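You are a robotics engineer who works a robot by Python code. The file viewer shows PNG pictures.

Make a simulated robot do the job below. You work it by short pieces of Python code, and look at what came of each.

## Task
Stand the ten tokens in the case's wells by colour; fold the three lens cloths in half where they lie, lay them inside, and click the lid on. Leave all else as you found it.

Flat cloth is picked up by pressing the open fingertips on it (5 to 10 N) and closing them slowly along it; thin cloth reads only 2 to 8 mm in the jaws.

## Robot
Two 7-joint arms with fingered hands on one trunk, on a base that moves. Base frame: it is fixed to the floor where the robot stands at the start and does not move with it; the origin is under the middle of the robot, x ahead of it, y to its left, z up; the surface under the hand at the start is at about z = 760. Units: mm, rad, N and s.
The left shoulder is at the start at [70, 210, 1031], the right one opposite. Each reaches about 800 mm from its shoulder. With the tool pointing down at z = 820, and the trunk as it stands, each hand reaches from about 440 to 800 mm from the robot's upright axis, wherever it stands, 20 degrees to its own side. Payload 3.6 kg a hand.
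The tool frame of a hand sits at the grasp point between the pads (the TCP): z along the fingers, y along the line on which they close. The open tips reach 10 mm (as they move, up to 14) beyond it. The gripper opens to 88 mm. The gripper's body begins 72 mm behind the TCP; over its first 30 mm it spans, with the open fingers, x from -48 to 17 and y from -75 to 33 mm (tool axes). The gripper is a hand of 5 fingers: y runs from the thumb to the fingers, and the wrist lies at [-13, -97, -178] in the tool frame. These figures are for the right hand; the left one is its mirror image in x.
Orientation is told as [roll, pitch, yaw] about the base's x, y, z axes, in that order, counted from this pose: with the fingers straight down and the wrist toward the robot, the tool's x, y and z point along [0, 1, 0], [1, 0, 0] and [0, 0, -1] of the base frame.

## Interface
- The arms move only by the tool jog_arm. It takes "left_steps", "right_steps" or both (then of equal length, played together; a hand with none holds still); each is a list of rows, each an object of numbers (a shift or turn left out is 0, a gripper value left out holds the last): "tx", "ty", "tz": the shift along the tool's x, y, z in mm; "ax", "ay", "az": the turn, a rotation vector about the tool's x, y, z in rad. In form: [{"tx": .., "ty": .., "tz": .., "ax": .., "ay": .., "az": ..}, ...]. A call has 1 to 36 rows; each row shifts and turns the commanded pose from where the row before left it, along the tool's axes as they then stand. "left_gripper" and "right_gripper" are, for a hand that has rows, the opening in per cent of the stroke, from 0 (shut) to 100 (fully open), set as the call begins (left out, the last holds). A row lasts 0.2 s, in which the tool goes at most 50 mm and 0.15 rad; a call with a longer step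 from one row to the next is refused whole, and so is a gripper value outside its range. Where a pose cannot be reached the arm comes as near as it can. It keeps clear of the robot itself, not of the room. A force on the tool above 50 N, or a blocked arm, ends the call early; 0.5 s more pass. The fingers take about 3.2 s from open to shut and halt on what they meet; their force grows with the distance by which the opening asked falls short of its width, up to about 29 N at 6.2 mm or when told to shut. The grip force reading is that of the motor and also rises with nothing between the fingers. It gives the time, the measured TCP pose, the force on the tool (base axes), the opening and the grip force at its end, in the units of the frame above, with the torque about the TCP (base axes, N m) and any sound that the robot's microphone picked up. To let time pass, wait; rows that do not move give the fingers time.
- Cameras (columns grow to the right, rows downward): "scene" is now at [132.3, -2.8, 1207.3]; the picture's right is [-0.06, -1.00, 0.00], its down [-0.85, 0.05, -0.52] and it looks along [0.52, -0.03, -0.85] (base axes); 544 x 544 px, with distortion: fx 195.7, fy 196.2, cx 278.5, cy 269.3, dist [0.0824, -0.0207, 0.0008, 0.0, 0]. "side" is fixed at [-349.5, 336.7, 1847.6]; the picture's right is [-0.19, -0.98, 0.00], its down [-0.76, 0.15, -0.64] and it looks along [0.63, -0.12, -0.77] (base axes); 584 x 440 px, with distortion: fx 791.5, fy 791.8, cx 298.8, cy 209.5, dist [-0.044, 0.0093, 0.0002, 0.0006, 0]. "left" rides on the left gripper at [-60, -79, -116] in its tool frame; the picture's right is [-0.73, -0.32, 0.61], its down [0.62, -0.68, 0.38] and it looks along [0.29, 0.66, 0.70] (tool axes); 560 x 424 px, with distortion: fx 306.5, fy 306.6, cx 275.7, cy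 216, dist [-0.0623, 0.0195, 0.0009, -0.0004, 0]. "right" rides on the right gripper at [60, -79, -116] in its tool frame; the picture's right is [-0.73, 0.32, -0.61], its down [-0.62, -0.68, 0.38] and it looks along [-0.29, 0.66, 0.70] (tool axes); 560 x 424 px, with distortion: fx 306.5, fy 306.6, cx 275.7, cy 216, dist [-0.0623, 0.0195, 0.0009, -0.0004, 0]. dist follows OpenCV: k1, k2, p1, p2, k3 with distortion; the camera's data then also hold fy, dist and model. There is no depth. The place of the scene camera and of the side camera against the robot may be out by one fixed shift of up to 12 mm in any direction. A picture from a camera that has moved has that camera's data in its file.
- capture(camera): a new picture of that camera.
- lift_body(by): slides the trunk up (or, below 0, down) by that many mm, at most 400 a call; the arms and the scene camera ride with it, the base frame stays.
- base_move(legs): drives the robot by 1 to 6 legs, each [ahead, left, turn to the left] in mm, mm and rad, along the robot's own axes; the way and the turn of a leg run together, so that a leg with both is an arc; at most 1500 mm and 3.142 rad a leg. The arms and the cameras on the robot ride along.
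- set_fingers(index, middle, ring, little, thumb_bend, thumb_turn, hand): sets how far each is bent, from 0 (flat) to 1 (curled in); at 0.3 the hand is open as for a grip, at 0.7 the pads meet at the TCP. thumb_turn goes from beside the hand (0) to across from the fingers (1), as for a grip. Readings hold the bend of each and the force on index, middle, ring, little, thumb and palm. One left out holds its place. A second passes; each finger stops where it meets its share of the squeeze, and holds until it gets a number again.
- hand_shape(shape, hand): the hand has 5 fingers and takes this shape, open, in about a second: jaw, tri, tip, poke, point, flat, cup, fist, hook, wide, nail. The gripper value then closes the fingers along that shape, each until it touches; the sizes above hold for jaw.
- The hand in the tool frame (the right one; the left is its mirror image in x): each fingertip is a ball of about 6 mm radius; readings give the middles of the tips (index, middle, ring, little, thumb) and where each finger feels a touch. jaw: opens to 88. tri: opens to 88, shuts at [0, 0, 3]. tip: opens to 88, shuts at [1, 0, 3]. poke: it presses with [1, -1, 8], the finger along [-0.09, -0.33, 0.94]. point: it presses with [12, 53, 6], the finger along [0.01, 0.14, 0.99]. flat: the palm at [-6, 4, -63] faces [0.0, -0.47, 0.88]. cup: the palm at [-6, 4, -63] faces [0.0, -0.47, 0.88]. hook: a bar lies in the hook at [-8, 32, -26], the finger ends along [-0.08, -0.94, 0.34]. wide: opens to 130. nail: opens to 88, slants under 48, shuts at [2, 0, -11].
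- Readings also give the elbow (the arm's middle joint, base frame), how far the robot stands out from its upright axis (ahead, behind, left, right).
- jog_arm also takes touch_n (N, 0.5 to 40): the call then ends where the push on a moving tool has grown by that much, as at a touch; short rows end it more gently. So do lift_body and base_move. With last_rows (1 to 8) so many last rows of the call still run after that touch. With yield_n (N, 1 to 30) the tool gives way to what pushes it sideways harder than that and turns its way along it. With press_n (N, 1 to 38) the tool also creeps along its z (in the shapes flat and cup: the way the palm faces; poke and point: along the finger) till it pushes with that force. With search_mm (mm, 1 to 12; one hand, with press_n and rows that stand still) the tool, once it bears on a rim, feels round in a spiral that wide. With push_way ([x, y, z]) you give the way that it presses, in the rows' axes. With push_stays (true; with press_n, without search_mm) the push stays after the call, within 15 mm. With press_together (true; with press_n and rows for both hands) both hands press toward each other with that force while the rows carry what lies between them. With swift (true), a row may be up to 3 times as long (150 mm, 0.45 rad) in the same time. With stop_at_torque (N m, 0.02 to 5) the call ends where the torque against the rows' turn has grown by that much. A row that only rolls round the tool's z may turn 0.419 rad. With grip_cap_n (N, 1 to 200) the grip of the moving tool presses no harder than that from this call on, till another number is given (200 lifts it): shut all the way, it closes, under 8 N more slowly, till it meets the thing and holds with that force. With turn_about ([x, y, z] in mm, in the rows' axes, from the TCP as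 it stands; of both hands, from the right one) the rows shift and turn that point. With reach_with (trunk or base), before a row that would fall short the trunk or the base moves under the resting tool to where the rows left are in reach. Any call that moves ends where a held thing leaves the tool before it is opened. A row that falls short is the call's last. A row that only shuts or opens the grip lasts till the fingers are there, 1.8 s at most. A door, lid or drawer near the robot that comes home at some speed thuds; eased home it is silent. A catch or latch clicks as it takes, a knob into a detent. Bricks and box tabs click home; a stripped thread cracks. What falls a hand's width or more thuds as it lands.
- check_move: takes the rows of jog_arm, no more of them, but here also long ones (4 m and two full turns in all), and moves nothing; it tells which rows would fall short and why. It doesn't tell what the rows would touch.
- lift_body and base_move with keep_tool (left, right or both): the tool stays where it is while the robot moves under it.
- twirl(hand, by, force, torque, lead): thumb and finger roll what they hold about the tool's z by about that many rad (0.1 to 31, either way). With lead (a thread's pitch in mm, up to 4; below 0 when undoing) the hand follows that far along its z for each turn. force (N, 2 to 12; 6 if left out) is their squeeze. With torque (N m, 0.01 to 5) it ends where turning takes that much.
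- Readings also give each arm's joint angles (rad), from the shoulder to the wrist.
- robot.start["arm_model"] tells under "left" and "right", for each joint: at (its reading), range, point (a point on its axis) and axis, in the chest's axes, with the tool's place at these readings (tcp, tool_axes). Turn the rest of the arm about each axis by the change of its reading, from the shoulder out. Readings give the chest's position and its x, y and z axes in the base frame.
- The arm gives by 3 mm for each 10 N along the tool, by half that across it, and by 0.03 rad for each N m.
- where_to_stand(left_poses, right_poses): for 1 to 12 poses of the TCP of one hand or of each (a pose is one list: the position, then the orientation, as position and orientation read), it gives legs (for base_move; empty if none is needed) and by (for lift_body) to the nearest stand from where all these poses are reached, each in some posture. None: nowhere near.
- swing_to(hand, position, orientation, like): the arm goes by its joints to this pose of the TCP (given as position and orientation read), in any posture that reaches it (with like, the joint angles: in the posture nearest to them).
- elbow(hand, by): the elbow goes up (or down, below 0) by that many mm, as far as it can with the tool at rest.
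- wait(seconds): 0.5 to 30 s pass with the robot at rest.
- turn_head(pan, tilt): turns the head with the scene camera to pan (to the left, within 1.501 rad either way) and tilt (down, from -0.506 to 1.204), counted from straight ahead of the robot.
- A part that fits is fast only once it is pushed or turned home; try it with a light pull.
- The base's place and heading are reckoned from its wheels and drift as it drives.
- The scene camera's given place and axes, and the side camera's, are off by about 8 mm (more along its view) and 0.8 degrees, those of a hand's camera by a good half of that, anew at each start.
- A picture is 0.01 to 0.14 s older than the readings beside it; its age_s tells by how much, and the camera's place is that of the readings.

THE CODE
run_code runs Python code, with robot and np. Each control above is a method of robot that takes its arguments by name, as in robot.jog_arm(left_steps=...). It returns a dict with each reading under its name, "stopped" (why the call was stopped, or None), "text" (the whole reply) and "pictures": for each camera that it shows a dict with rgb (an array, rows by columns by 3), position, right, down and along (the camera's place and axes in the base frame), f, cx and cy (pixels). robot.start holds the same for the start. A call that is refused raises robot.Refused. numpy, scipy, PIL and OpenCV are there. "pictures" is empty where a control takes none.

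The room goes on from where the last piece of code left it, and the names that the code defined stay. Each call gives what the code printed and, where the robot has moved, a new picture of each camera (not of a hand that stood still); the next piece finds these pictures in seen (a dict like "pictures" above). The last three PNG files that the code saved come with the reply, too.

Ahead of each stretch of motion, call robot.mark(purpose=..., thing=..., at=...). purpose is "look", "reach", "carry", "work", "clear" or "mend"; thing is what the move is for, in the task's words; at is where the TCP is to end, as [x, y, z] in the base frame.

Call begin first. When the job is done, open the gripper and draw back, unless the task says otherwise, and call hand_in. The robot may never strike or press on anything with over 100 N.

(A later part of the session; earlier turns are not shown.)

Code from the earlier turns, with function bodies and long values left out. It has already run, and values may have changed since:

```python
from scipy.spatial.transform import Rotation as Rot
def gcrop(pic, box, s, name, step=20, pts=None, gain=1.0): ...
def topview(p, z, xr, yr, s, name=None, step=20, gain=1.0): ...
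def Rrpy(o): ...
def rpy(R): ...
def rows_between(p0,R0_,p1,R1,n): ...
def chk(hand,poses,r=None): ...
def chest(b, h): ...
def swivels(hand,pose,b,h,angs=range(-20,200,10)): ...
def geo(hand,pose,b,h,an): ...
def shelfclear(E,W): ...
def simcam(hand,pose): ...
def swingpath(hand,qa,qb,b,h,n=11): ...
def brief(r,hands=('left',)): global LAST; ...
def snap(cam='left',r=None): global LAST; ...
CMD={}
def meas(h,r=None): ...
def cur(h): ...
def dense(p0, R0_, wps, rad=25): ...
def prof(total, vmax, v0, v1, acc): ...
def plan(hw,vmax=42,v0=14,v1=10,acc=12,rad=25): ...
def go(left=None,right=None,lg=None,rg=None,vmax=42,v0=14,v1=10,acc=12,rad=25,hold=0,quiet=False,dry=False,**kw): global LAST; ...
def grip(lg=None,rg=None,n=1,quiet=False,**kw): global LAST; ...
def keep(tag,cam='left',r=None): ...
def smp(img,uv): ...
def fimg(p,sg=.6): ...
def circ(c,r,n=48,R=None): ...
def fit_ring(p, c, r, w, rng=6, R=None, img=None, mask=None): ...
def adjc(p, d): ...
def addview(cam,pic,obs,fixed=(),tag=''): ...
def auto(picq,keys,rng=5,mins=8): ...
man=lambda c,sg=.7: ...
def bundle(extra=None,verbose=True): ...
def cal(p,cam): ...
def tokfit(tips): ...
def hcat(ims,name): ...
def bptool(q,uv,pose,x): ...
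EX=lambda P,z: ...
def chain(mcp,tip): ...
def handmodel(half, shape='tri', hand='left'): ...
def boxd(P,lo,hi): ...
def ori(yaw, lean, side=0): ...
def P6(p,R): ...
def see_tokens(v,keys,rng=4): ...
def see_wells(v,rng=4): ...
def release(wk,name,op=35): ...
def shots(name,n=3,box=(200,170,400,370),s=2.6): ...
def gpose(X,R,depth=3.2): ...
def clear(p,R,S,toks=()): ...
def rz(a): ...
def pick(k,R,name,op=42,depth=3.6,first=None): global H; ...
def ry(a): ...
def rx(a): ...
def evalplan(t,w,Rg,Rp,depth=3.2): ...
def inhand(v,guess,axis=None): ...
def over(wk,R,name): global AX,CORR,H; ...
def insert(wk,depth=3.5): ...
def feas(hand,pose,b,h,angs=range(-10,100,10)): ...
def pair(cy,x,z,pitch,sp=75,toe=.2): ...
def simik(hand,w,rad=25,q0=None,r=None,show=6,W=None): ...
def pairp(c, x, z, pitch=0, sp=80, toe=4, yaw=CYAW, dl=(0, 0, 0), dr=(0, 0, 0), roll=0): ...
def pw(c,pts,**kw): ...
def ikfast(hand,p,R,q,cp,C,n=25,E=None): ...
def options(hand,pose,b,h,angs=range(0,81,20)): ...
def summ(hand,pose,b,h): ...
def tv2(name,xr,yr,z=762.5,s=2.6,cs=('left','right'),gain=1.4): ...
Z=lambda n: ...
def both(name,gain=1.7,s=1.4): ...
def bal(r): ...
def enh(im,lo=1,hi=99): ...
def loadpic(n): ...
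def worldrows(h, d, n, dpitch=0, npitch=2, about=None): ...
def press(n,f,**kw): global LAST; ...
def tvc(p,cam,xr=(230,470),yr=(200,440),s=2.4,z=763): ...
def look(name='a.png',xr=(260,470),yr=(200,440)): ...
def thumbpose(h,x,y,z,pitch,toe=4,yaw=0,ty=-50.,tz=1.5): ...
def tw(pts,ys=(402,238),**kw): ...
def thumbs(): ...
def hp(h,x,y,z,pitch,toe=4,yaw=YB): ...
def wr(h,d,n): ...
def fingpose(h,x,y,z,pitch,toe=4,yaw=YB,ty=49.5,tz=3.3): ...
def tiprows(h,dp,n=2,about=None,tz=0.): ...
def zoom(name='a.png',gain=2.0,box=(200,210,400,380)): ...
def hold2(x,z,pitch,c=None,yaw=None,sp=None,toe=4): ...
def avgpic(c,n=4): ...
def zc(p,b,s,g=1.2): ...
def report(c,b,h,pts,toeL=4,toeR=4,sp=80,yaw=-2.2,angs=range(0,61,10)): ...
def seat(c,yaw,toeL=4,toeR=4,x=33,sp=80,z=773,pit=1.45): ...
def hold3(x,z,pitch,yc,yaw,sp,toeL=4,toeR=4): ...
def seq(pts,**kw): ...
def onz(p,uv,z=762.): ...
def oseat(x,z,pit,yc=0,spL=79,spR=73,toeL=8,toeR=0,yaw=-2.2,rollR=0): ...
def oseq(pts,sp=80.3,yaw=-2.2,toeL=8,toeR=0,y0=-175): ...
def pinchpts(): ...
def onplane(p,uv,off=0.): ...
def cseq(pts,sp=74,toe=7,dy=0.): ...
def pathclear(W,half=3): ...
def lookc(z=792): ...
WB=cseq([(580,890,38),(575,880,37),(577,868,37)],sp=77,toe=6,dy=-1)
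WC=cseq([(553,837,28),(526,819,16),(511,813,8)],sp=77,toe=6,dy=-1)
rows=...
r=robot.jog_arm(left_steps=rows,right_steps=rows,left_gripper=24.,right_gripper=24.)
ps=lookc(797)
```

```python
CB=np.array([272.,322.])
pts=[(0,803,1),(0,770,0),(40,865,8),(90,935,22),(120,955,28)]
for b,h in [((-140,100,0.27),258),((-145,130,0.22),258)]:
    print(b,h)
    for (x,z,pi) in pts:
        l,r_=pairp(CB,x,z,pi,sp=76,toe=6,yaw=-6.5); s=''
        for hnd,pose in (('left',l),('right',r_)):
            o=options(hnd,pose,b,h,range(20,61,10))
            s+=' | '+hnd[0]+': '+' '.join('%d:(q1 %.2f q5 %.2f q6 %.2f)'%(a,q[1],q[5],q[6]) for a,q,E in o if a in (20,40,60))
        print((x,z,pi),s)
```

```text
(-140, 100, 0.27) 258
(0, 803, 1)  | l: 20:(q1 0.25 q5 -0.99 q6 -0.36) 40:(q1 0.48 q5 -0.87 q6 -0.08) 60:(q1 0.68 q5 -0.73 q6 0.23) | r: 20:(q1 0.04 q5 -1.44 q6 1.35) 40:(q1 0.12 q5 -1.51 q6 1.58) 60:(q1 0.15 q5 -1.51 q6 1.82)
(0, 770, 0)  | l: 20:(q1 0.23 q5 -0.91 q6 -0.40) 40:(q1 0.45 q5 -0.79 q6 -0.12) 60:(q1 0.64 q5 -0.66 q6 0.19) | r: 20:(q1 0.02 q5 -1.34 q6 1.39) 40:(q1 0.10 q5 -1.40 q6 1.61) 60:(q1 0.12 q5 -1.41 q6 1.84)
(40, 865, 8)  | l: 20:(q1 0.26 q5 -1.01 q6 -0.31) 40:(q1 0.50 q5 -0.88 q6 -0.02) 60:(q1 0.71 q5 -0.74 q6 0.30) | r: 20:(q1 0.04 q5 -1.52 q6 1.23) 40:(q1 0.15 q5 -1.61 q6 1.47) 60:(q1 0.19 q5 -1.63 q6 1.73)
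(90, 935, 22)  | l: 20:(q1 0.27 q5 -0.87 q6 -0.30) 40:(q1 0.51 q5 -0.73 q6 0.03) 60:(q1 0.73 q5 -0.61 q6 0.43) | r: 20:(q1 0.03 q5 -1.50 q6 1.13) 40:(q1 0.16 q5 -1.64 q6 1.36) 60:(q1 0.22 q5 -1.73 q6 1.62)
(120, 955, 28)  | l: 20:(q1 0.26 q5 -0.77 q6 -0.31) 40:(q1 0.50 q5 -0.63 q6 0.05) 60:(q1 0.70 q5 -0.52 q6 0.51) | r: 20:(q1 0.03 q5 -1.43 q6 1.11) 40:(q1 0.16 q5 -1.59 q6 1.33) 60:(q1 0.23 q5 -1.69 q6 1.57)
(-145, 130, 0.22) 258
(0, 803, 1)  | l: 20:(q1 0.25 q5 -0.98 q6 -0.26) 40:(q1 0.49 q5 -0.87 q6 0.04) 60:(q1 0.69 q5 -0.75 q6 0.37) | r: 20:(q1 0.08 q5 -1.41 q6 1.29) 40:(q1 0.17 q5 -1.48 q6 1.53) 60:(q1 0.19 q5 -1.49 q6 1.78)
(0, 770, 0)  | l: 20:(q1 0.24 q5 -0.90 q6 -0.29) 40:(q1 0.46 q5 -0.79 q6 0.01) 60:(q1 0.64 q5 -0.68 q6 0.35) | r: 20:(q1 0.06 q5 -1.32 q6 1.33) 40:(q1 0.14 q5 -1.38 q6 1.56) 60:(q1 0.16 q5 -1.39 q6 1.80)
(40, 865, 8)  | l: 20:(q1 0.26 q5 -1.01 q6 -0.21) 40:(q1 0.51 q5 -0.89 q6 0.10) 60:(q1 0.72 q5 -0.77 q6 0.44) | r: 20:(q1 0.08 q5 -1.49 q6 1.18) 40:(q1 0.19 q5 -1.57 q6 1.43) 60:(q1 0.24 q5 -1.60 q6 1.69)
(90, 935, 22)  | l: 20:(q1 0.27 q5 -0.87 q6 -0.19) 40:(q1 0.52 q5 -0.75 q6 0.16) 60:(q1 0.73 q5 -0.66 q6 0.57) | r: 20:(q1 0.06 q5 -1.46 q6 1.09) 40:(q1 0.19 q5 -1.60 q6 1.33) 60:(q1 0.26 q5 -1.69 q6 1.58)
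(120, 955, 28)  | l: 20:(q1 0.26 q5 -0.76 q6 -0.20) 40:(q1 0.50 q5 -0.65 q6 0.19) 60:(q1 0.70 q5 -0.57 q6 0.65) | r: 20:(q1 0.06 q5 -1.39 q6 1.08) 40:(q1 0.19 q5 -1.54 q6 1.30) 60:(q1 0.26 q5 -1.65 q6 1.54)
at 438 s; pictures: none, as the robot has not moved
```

```python
for b,h in [((-140,250,0.0),258),((-150,230,0.0),258),((-140,270,-0.05),258)]:
    print(b,h)
    for (x,z,pi) in pts:
        l,r_=pairp(CB,x,z,pi,sp=76,toe=6,yaw=-6.5 if x<50 else -3); s=''
        for hnd,pose in (('left',l),('right',r_)):
            o=options(hnd,pose,b,h,range(20,61,10))
            s+=' | '+hnd[0]+': '+' '.join('%d:(q1 %.2f q5 %.2f)'%(a,q[1],q[5]) for a,q,E in o if a in (20,30,40,60))
        print((x,z,pi),s)
```

```text
(-140, 250, 0.0) 258
(0, 803, 1)  | l: 20:(q1 0.29 q5 -0.97) 30:(q1 0.42 q5 -0.96) 40:(q1 0.54 q5 -0.95) 60:(q1 0.73 q5 -0.93) | r: 20:(q1 0.21 q5 -1.28) 30:(q1 0.28 q5 -1.32) 40:(q1 0.33 q5 -1.35) 60:(q1 0.36 q5 -1.37)
(0, 770, 0)  | l: 20:(q1 0.27 q5 -0.89) 30:(q1 0.39 q5 -0.88) 40:(q1 0.51 q5 -0.87) 60:(q1 0.69 q5 -0.85) | r: 20:(q1 0.20 q5 -1.18) 30:(q1 0.26 q5 -1.22) 40:(q1 0.30 q5 -1.25) 60:(q1 0.33 q5 -1.28)
(40, 865, 8)  | l: 20:(q1 0.29 q5 -1.02) 30:(q1 0.42 q5 -1.01) 40:(q1 0.55 q5 -1.00) 60:(q1 0.76 q5 -0.98) | r: 20:(q1 0.20 q5 -1.34) 30:(q1 0.27 q5 -1.38) 40:(q1 0.33 q5 -1.42) 60:(q1 0.39 q5 -1.46)
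(90, 935, 22)  | l: 20:(q1 0.29 q5 -0.94) 30:(q1 0.43 q5 -0.95) 40:(q1 0.56 q5 -0.96) 60:(q1 0.77 q5 -1.00) | r: 20:(q1 0.17 q5 -1.23) 30:(q1 0.26 q5 -1.29) 40:(q1 0.33 q5 -1.35) 60:(q1 0.41 q5 -1.43)
(120, 955, 28)  | l: 20:(q1 0.28 q5 -0.85) 30:(q1 0.41 q5 -0.86) 40:(q1 0.54 q5 -0.89) 60:(q1 0.75 q5 -0.94) | r: 20:(q1 0.15 q5 -1.14) 30:(q1 0.24 q5 -1.21) 40:(q1 0.31 q5 -1.28) 60:(q1 0.40 q5 -1.38)
(-150, 230, 0.0) 258
(0, 803, 1)  | l: 20:(q1 0.27 q5 -0.97) 30:(q1 0.40 q5 -0.95) 40:(q1 0.52 q5 -0.92) 60:(q1 0.74 q5 -0.88) | r: 20:(q1 0.16 q5 -1.28) 30:(q1 0.22 q5 -1.32) 40:(q1 0.26 q5 -1.35) 60:(q1 0.30 q5 -1.37)
(0, 770, 0)  | l: 20:(q1 0.26 q5 -0.88) 30:(q1 0.38 q5 -0.86) 40:(q1 0.50 q5 -0.84) 60:(q1 0.69 q5 -0.81) | r: 20:(q1 0.14 q5 -1.19) 30:(q1 0.20 q5 -1.23) 40:(q1 0.24 q5 -1.25) 60:(q1 0.27 q5 -1.27)
(40, 865, 8)  | l: 20:(q1 0.28 q5 -1.01) 30:(q1 0.42 q5 -0.99) 40:(q1 0.54 q5 -0.97) 60:(q1 0.77 q5 -0.93) | r: 20:(q1 0.14 q5 -1.34) 30:(q1 0.21 q5 -1.39) 40:(q1 0.27 q5 -1.42) 60:(q1 0.32 q5 -1.45)
(90, 935, 22)  | l: 20:(q1 0.29 q5 -0.92) 30:(q1 0.42 q5 -0.91) 40:(q1 0.56 q5 -0.92) 60:(q1 0.78 q5 -0.93) | r: 20:(q1 0.12 q5 -1.23) 30:(q1 0.20 q5 -1.30) 40:(q1 0.27 q5 -1.35) 60:(q1 0.34 q5 -1.43)
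(120, 955, 28)  | l: 20:(q1 0.28 q5 -0.82) 30:(q1 0.41 q5 -0.83) 40:(q1 0.54 q5 -0.84) 60:(q1 0.76 q5 -0.88) | r: 20:(q1 0.10 q5 -1.15) 30:(q1 0.19 q5 -1.22) 40:(q1 0.25 q5 -1.28) 60:(q1 0.33 q5 -1.38)
(-140, 270, -0.05) 258
(0, 803, 1)  | l: 20:(q1 0.30 q5 -0.98) 30:(q1 0.43 q5 -0.98) 40:(q1 0.54 q5 -0.97) 60:(q1 0.74 q5 -0.96) | r: 20:(q1 0.22 q5 -1.24) 30:(q1 0.29 q5 -1.28) 40:(q1 0.34 q5 -1.31) 60:(q1 0.38 q5 -1.33)
(0, 770, 0)  | l: 20:(q1 0.28 q5 -0.89) 30:(q1 0.40 q5 -0.89) 40:(q1 0.51 q5 -0.89) 60:(q1 0.69 q5 -0.89) | r: 20:(q1 0.20 q5 -1.15) 30:(q1 0.27 q5 -1.19) 40:(q1 0.31 q5 -1.21) 60:(q1 0.35 q5 -1.24)
(40, 865, 8)  | l: 20:(q1 0.30 q5 -1.04) 30:(q1 0.43 q5 -1.03) 40:(q1 0.56 q5 -1.03) 60:(q1 0.76 q5 -1.02) | r: 20:(q1 0.20 q5 -1.30) 30:(q1 0.28 q5 -1.34) 40:(q1 0.34 q5 -1.38) 60:(q1 0.40 q5 -1.42)
(90, 935, 22)  | l: 20:(q1 0.30 q5 -0.96) 30:(q1 0.43 q5 -0.98) 40:(q1 0.56 q5 -1.00) 60:(q1 0.78 q5 -1.05) | r: 20:(q1 0.18 q5 -1.19) 30:(q1 0.26 q5 -1.25) 40:(q1 0.33 q5 -1.30) 60:(q1 0.42 q5 -1.38)
(120, 955, 28)  | l: 20:(q1 0.29 q5 -0.87) 30:(q1 0.42 q5 -0.90) 40:(q1 0.55 q5 -0.93) 60:(q1 0.76 q5 -1.00) | r: 20:(q1 0.15 q5 -1.10) 30:(q1 0.24 q5 -1.17) 40:(q1 0.31 q5 -1.23) 60:(q1 0.41 q5 -1.33)
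at 438 s; pictures: none, as the robot has not moved
```

```python
robot.mark(purpose='reach',thing='blue lens cloth',at=[277.,247.,771.])
W=seq([(430,875,8,85,-3,77),(335,848,5,125,-5,76)],toeL=6,toeR=6)
r=go(**W,vmax=42,v0=12,v1=14,quiet=True)
r=robot.base_move(legs=[[-26,172,0.004]]); CMD.clear(); brief(r,('left','right')); print(r['robot x, y, heading'])
ps={c:avgpic(c,6) for c in ('scene','left','right','side')}
hcat([gcrop(ps[c],(0,0,560,424),1.4,None,0,gain=1.7) for c in ('left','right')],'b.png')
hcat([topview(cal(ps[c],c),764,(220,400),(190,450),3.2,None,20,1.6) for c in ('left','right')],'a.png')
topview(cal(ps['scene'],'scene'),825.5,(400,660),(-120,260),2.5,'c.png',20,1.4)
```

```text
t 442.4 stopped=None
 left p [314.1, 380.0, 847.4] o [0.012, -0.087, -0.18] F [0.9, 0.5, 0.5] T [-0.06, 0.13, -0.07] w 22.3 gf 0.2 ff [0.0, 0.0, 0.1, 0.0, 0.1, 0.0]
   q [0.623, 0.752, -1.342, 1.899, 0.08, -1.033, 1.223] elb [68.0, 656.0, 1094.0]
 right p [301.8, 228.7, 848.2] o [-0.011, -0.086, 0.031] F [-0.3, -0.6, 0.2] T [0.06, 0.01, 0.04] w 21.2 gf 0.0 ff [0.1, 0.1, 0.0, 0.0, 0.0, 0.0]
   q [0.173, 0.237, -0.827, 1.817, -0.264, -1.269, 0.876] elb [-5.0, -5.0, 993.0]
[-148.2, 253.9, 0.008]
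at 442 s; pictures: scene, right, left, side, b.png, a.png, c.png
```

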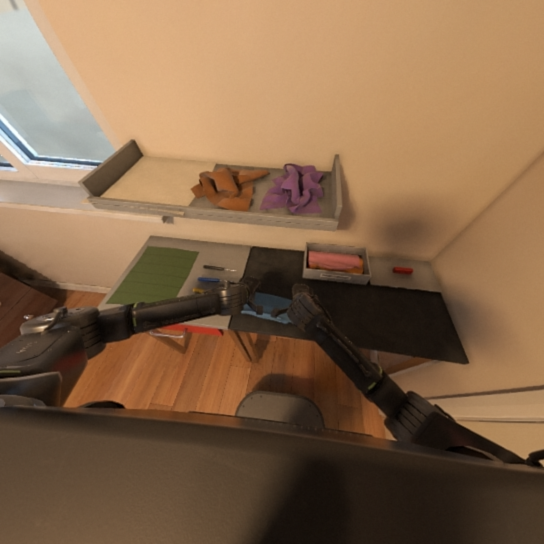

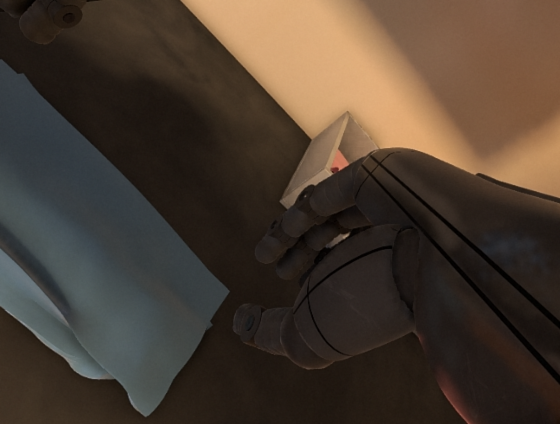

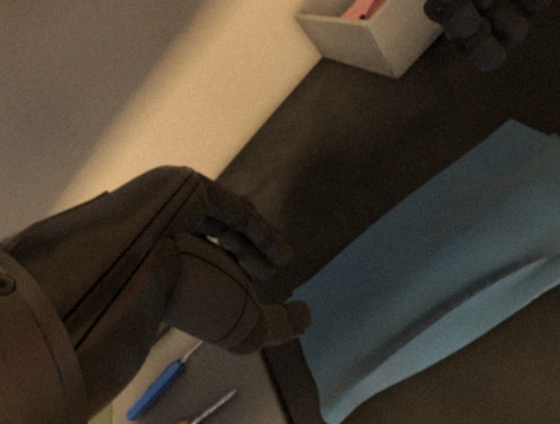

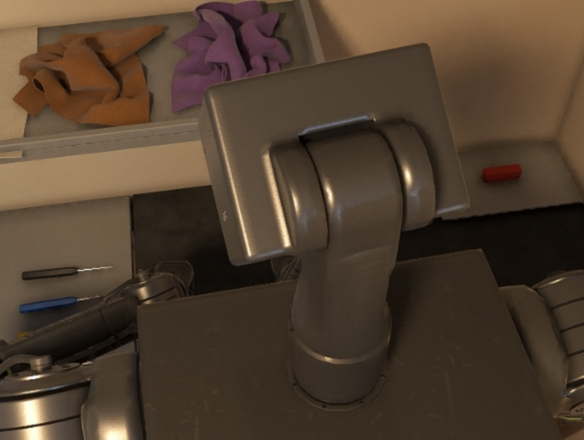

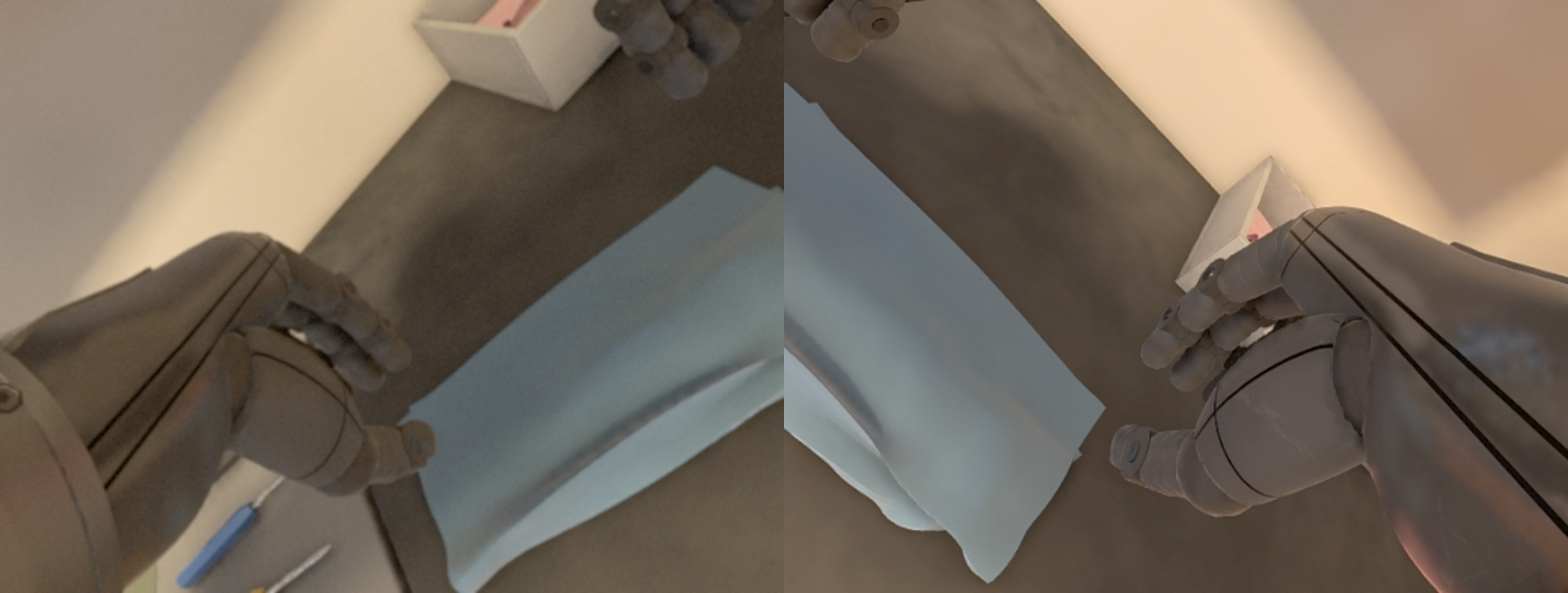

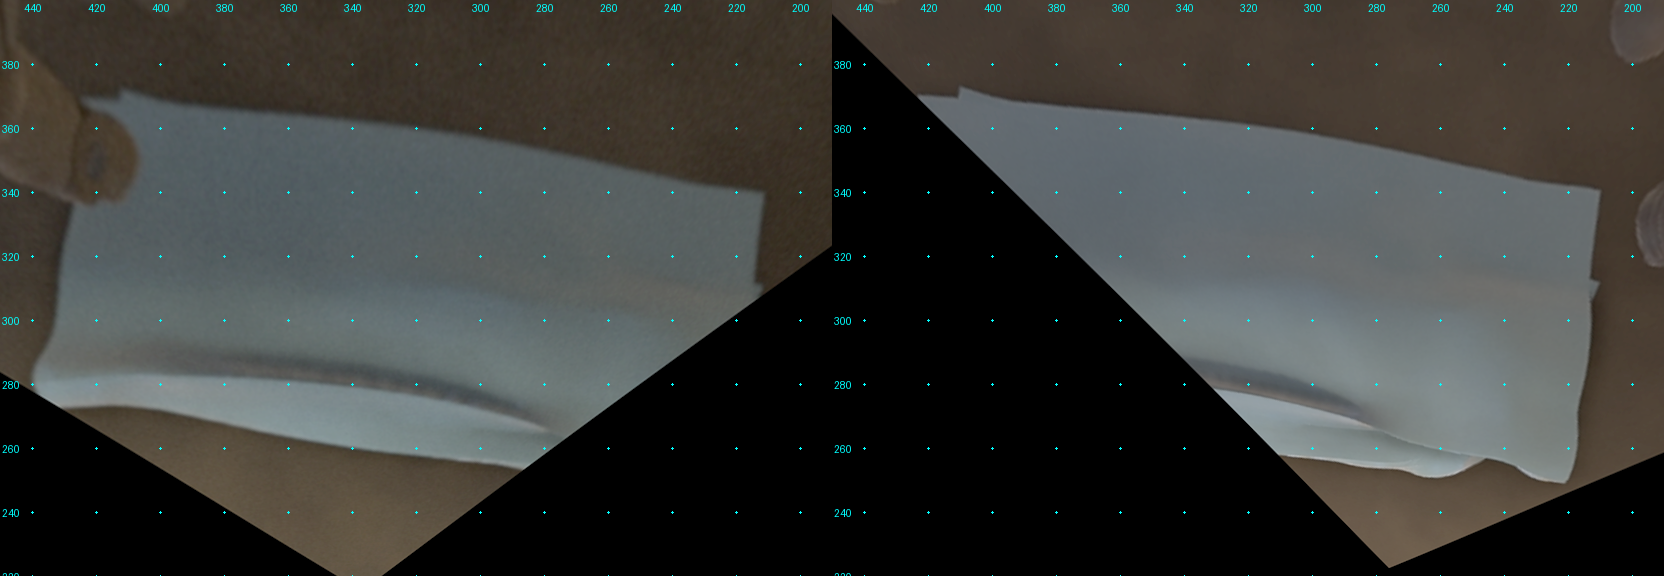

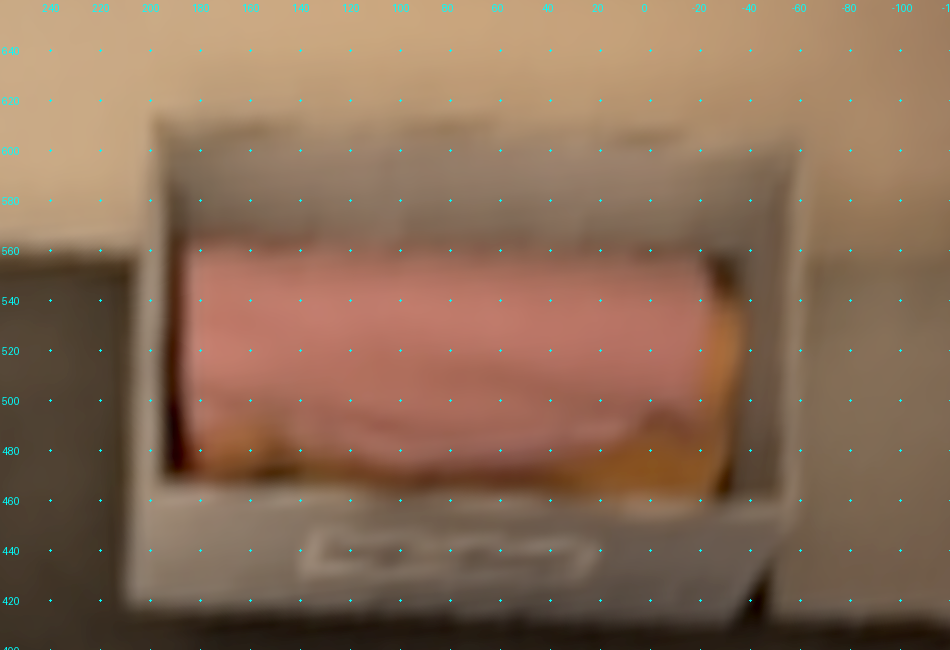

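```python
BY=-8.
l1=hp('left',290,398,806,1,toe=4,yaw=BY); r1=hp('right',268,246,806,1,toe=8,yaw=BY)
go(left=[l1],right=[r1],dry=True)
r=go(left=[l1],right=[r1],vmax=26,v0=12,v1=8,quiet=True)
for h in ('left','right'):
    r=robot.set_fingers(hand=h,thumb_bend=0.42,index=0.69,middle=0.69,ring=0.69,little=0.69); LAST=r
brief(r,('left','right')); print(r['left_fingertips'],r['right_fingertips']); thumbs()
ps=look('a.png',xr=(220,400),yr=(190,450))
```

```text
4 rows every row is in reach
left fingertips at the last pose, as now bent (base frame): [[305.0, 389.0, 803.0], [309.0, 402.0, 803.0], [312.0, 416.0, 806.0], [316.0, 428.0, 816.0], [273.0, 401.0, 804.0]]
right fingertips at the last pose, as now bent (base frame): [[285.0, 249.0, 803.0], [285.0, 235.0, 803.0], [284.0, 221.0, 805.0], [287.0, 208.0, 816.0], [251.0, 244.0, 802.0]]
t 445.8 stopped=None
 left p [290.2, 397.2, 806.2] o [0.0, -0.019, -0.211] F [0.7, 1.0, 0.5] T [-0.12, 0.1, -0.07] w 30.2 gf 0.0 ff [0.1, 0.1, 0.0, 0.1, 0.0, 0.0]
   q [0.567, 0.784, -1.363, 1.833, 0.098, -0.92, 1.203] elb [53.0, 663.0, 1091.0]
 right p [268.2, 244.7, 805.9] o [-0.003, -0.016, 0.002] F [0.3, -0.2, 1.0] T [-0.02, 0.14, 0.02] w 30.2 gf 0.1 ff [0.0, 0.0, 0.1, 0.0, 0.0, 0.0]
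   q [0.106, 0.185, -0.857, 1.73, -0.323, -1.243, 0.941] elb [-25.0, 11.0, 986.0]
[[-5.5, 7.3, 4.1], [9.3, 7.8, 2.8], [22.7, 7.0, 0.2], [36.3, 9.7, -10.0], [2.9, -37.3, 2.4]] [[4.9, 6.8, 2.4], [-9.3, 6.9, 3.2], [-23.2, 8.0, -0.5], [-36.0, 9.8, -10.6], [-3.6, -36.9, 2.6]]
left TCP [290.2 397.2 806.2] thumb [254.4 407.8 803.1] index [296.3 390.3 802.2] middle [299.8 404.6 803.5]
right TCP [268.2 244.7 805.9] thumb [231.4 241.  802.7] index [275.  249.6 803.6] middle [275.2 235.4 802.8]
at 446 s; pictures: scene, right, left, side, a.png, b.png
```

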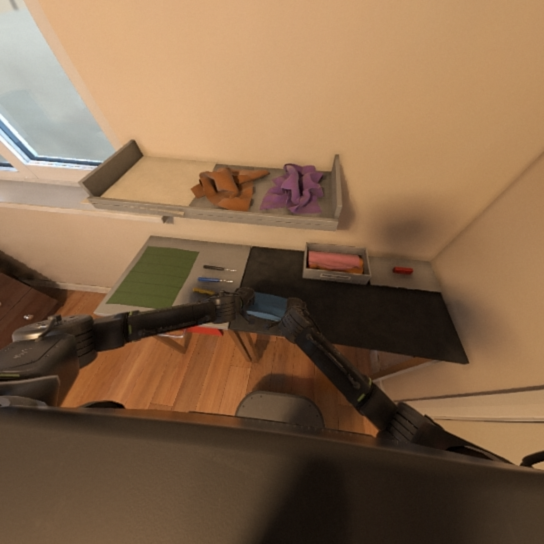

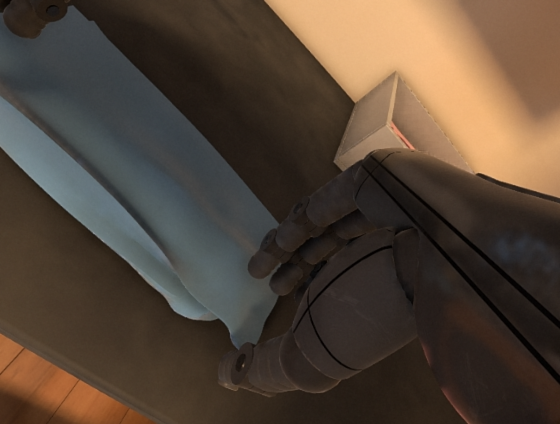

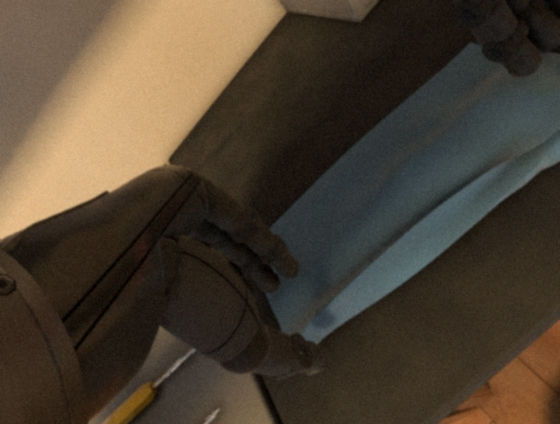

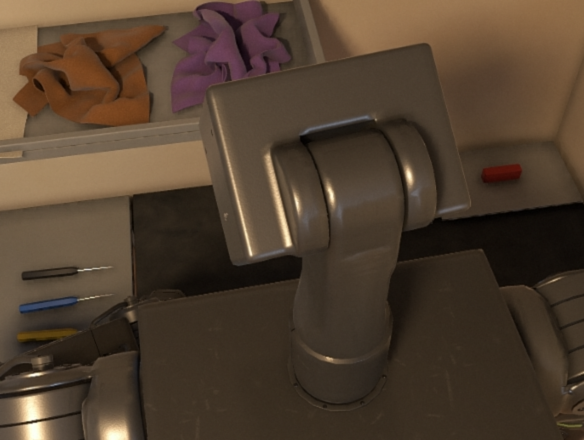

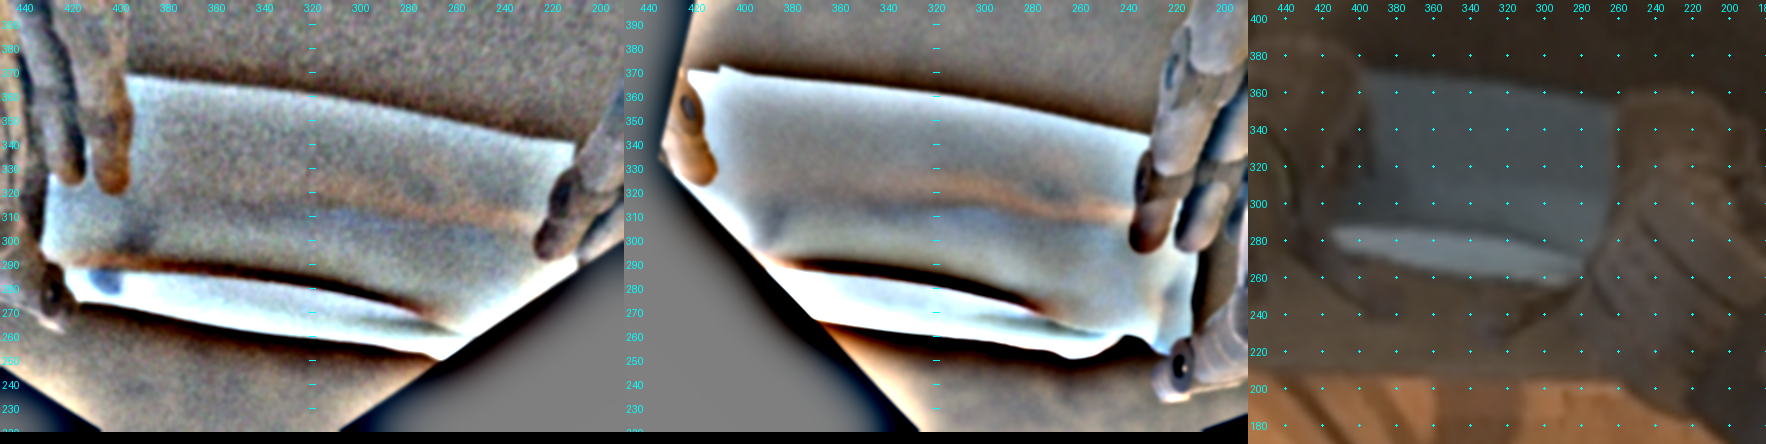

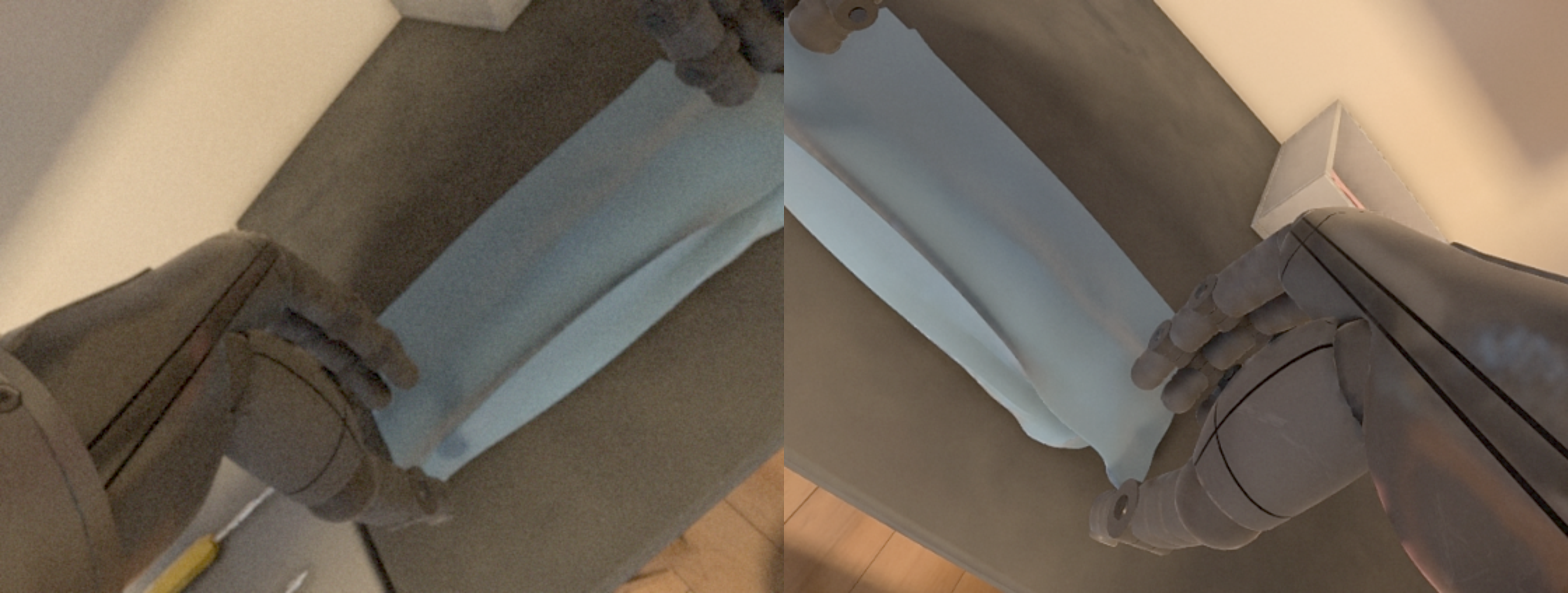

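```python
B0={h:(np.array(LAST[h+'_contact_force']),np.array(LAST[h+'_wrist_torque'])) for h in ('left','right')}
l2=hp('left',288,403,774.,1.0,toe=7,yaw=BY); r2=hp('right',269,255,774.,1.0,toe=9,yaw=BY)
l15=hp('left',288.5,403,790.,1.0,toe=7,yaw=BY); r15=hp('right',269,255,790.,1.0,toe=9,yaw=BY)
go(left=[l15,l2],right=[r15,r2],dry=True)
r=go(left=[l15,l2],right=[r15,r2],vmax=12,v0=8,v1=4,rad=8,quiet=True)
rows=[dict(tz=1.4)]*2+Z(3)
o=press(3,3.5,l=rows,r=rows); thumbs()
if not LAST['stopped'] and min(o[h][0][2] for h in o)>1.5:
    for h in ('left','right'):
        r=robot.set_fingers(hand=h,thumb_bend=0.58); LAST=r
    bal(r); thumbs()
zoom('a.png',box=(200,210,400,400))
```

```text
3 rows every row is in reach
left fingertips at the last pose, as now bent (base frame): [[294.0, 396.0, 770.0], [298.0, 409.0, 770.0], [302.0, 422.0, 774.0], [307.0, 434.0, 784.0], [253.0, 415.0, 770.0]]
right fingertips at the last pose, as now bent (base frame): [[276.0, 258.0, 771.0], [276.0, 244.0, 771.0], [278.0, 231.0, 774.0], [279.0, 218.0, 784.0], [232.0, 250.0, 770.0]]
left z 770.4 pitch -0.019 F [ 0.5 -1.   3.7] T [ 0.05 -0.06  0.  ] w 29.9 gf 0.1 tips [  6.3   3.6   7.2   3.    7.    0.2 -37.3   2.4] [0.1, 0.0, 0.0, 0.0, 0.0, 0.0]
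right z 770.7 pitch -0.014 F [-0.2 -0.5  2.1] T [ 0.   -0.11 -0.02] w 29.9 gf 0.1 tips [  6.6   3.9   6.9   3.2   8.   -0.5 -36.9   2.6] [0.0, 0.0, 0.1, 0.0, 0.1, 0.0]
left TCP [288.4 402.  770.4] thumb [253.1 414.3 767.3] index [293.3 395.6 766.9] middle [297.7 408.7 767.6]
right TCP [269.2 253.8 770.7] thumb [232.4 249.6 767.6] index [275.8 258.6 766.9] middle [276.3 244.6 767.6]
left z 770.4 pitch -0.017 F [ 0.4 -0.7  4.3] T [ 0.04 -0.03 -0.01] w 13.7 gf 0.0 tips [  6.3   3.6   7.2   3.    7.    0.2 -20.9   2.7] [0.0, 0.0, 0.0, 0.0, 0.2, 0.0]
right z 770.6 pitch -0.014 F [-0.2  0.   2. ] T [-0.04 -0.11 -0.04] w 13.0 gf 0.1 tips [  7.3   3.5   6.9   3.2   8.   -0.5 -21.1   1.8] [0.0, 0.1, 0.0, 0.1, 0.0, 0.1]
left TCP [288.4 402.  770.4] thumb [268.3 407.4 767.3] index [293.3 395.6 766.9] middle [297.6 408.7 767.5]
right TCP [269.2 253.8 770.6] thumb [248.1 253.3 768.5] index [276.5 258.8 767.2] middle [276.3 244.6 767.5]
at 450 s; pictures: scene, right, left, side, a.png
```

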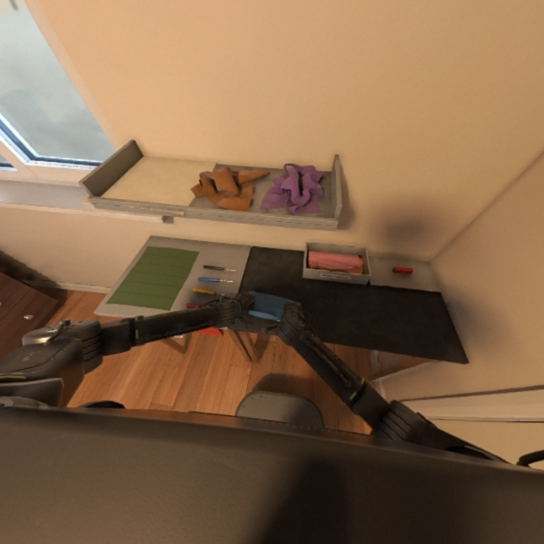

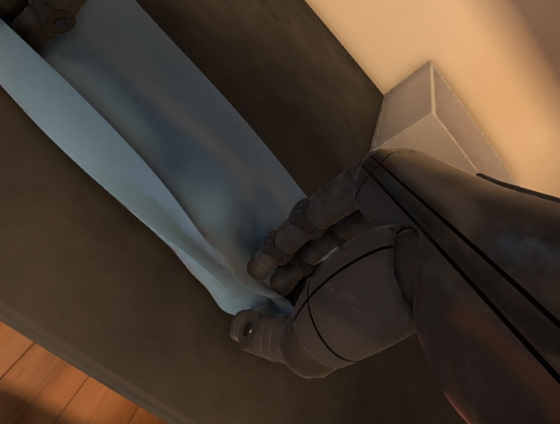

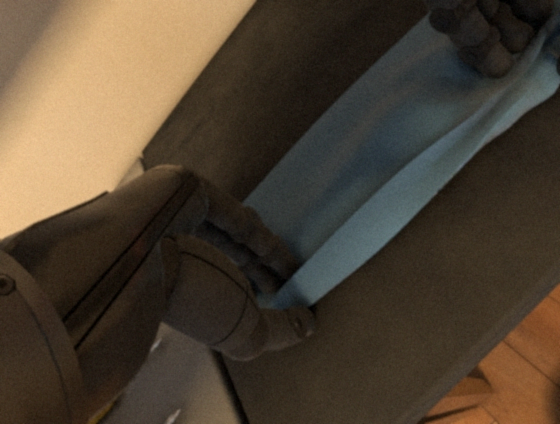

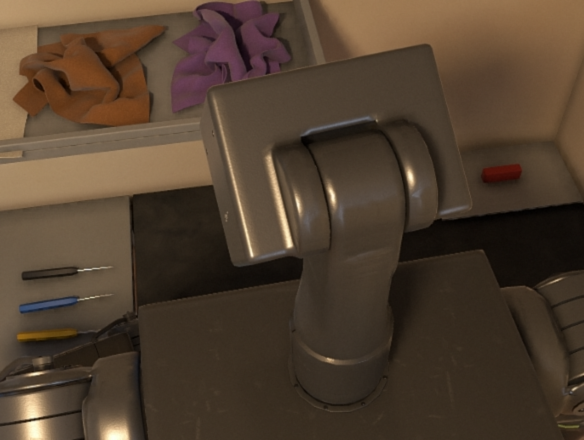

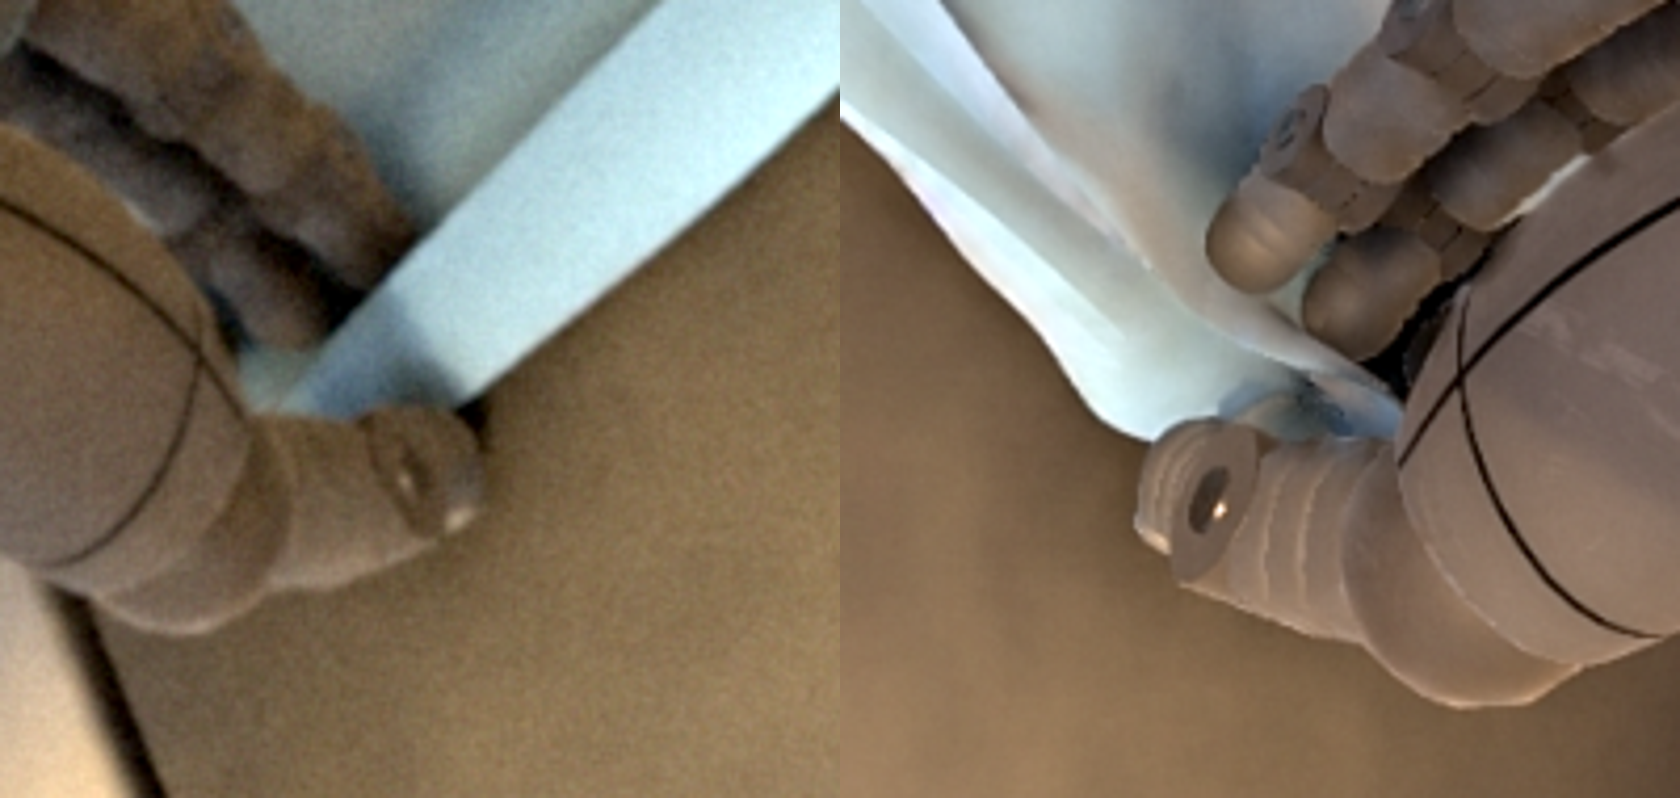

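```python
r=robot.jog_arm(right_steps=tiprows('right',-0.035,n=2,about=(0,7,3),tz=0.4)+Z(1),press_n=3.5); LAST=r; CMD.clear(); bal(r)
for h in ('left','right'):
    r=robot.set_fingers(hand=h,thumb_bend=0.75); LAST=r
bal(r); print(r['left_fingertips'],r['right_fingertips'],r['left_bend'],r['right_bend'])
zoom('c.png',box=(200,210,400,400))
CMD.clear(); pl,Rl=meas('left'); pr,Rr=meas('right')
robot.mark(purpose='carry',thing='blue lens cloth',at=[495.,-3.,815.])
r=go(left=[P6(pl+[12,0,36],Rl@Rot.from_rotvec([-0.05,0,0]).as_matrix())],right=[P6(pr+[12,0,36],Rr@Rot.from_rotvec([-0.03,0,0]).as_matrix())],vmax=12,v0=5,v1=8,acc=4)
print(r['left_fingertips'],r['right_fingertips'])
ps=look('a.png',xr=(220,400),yr=(190,450))
```

```text
left z 770.4 pitch -0.019 F [ 1.1 -0.6  3.8] T [ 0.03  0.   -0.02] w 13.7 gf 0.1 tips [  6.3   3.6   7.2   3.    7.    0.2 -20.9   2.7] [0.1, 0.0, 0.1, 0.1, 0.2, 0.1]
right z 771.6 pitch -0.047 F [-0.5 -0.9  5.8] T [0.01 0.09 0.02] w 13.3 gf 3.1 tips [  7.1   3.9   6.9   3.2   8.   -0.5 -21.1   3.5] [0.1, 0.0, 0.0, 0.1, 6.5, 0.0]
left z 770.4 pitch -0.018 F [-1.8 -0.8  4.3] T [ 0.06 -0.06  0.02] w 0.0 gf 0.0 tips [ 6.3  3.6  7.2  3.   7.   0.2 -4.5  1.5] [0.0, 0.0, 0.0, 0.0, 0.0, 0.0]
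right z 770.5 pitch -0.051 F [-1.4  0.2  2.1] T [-0.02 -0.14 -0.03] w 0.0 gf 0.1 tips [ 7.1  3.9  6.9  3.2  8.  -0.5 -6.4  0.8] [0.0, 0.0, 0.0, 0.0, 0.0, 0.0]
[[-5.0, 6.3, 3.6], [8.8, 7.2, 3.0], [22.7, 7.0, 0.2], [36.3, 9.7, -10.0], [-0.3, -4.5, 1.5]] [[4.6, 7.1, 3.9], [-9.3, 6.9, 3.2], [-23.2, 8.0, -0.5], [-36.0, 9.8, -10.6], [1.6, -6.4, 0.8]] [0.69, 0.69, 0.69, 0.68, 0.68, 1.0] [0.69, 0.69, 0.68, 0.69, 0.67, 1.0]
t 455.4 stopped=None
 left p [300.1, 401.9, 805.3] o [0.009, -0.068, -0.262] F [0.4, 0.7, 0.0] T [-0.12, 0.03, -0.08] w 0.0 gf 0.2 ff [0.0, 0.1, 0.1, 0.0, 0.0, 0.0]
   q [0.548, 0.794, -1.342, 1.808, 0.052, -0.84, 1.171] elb [48.0, 666.0, 1091.0]
 right p [280.6, 254.1, 805.7] o [-0.002, -0.08, 0.019] F [-0.4, -0.4, -0.6] T [0.02, -0.07, 0.0] w 0.0 gf 0.1 ff [0.0, 0.0, 0.1, 0.0, 0.0, 0.1]
   q [0.11, 0.162, -0.86, 1.686, -0.386, -1.173, 0.956] elb [-24.0, 18.0, 986.0]
  left joints allow a turn about the tool's z of: [1.047, -0.698] | right joints allow a turn about the tool's z of: [0.524, -4.189]
[[-4.5, 7.8, 3.9], [9.2, 7.0, 4.0], [22.7, 7.0, 0.2], [36.3, 9.7, -10.0], [0.0, -2.6, 1.0]] [[4.7, 8.5, 4.1], [-9.3, 6.9, 3.2], [-23.2, 8.0, -0.5], [-36.0, 9.8, -10.6], [2.0, -4.3, 1.3]]
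at 455 s; pictures: scene, right, left, side, c.png, a.png, b.png
```

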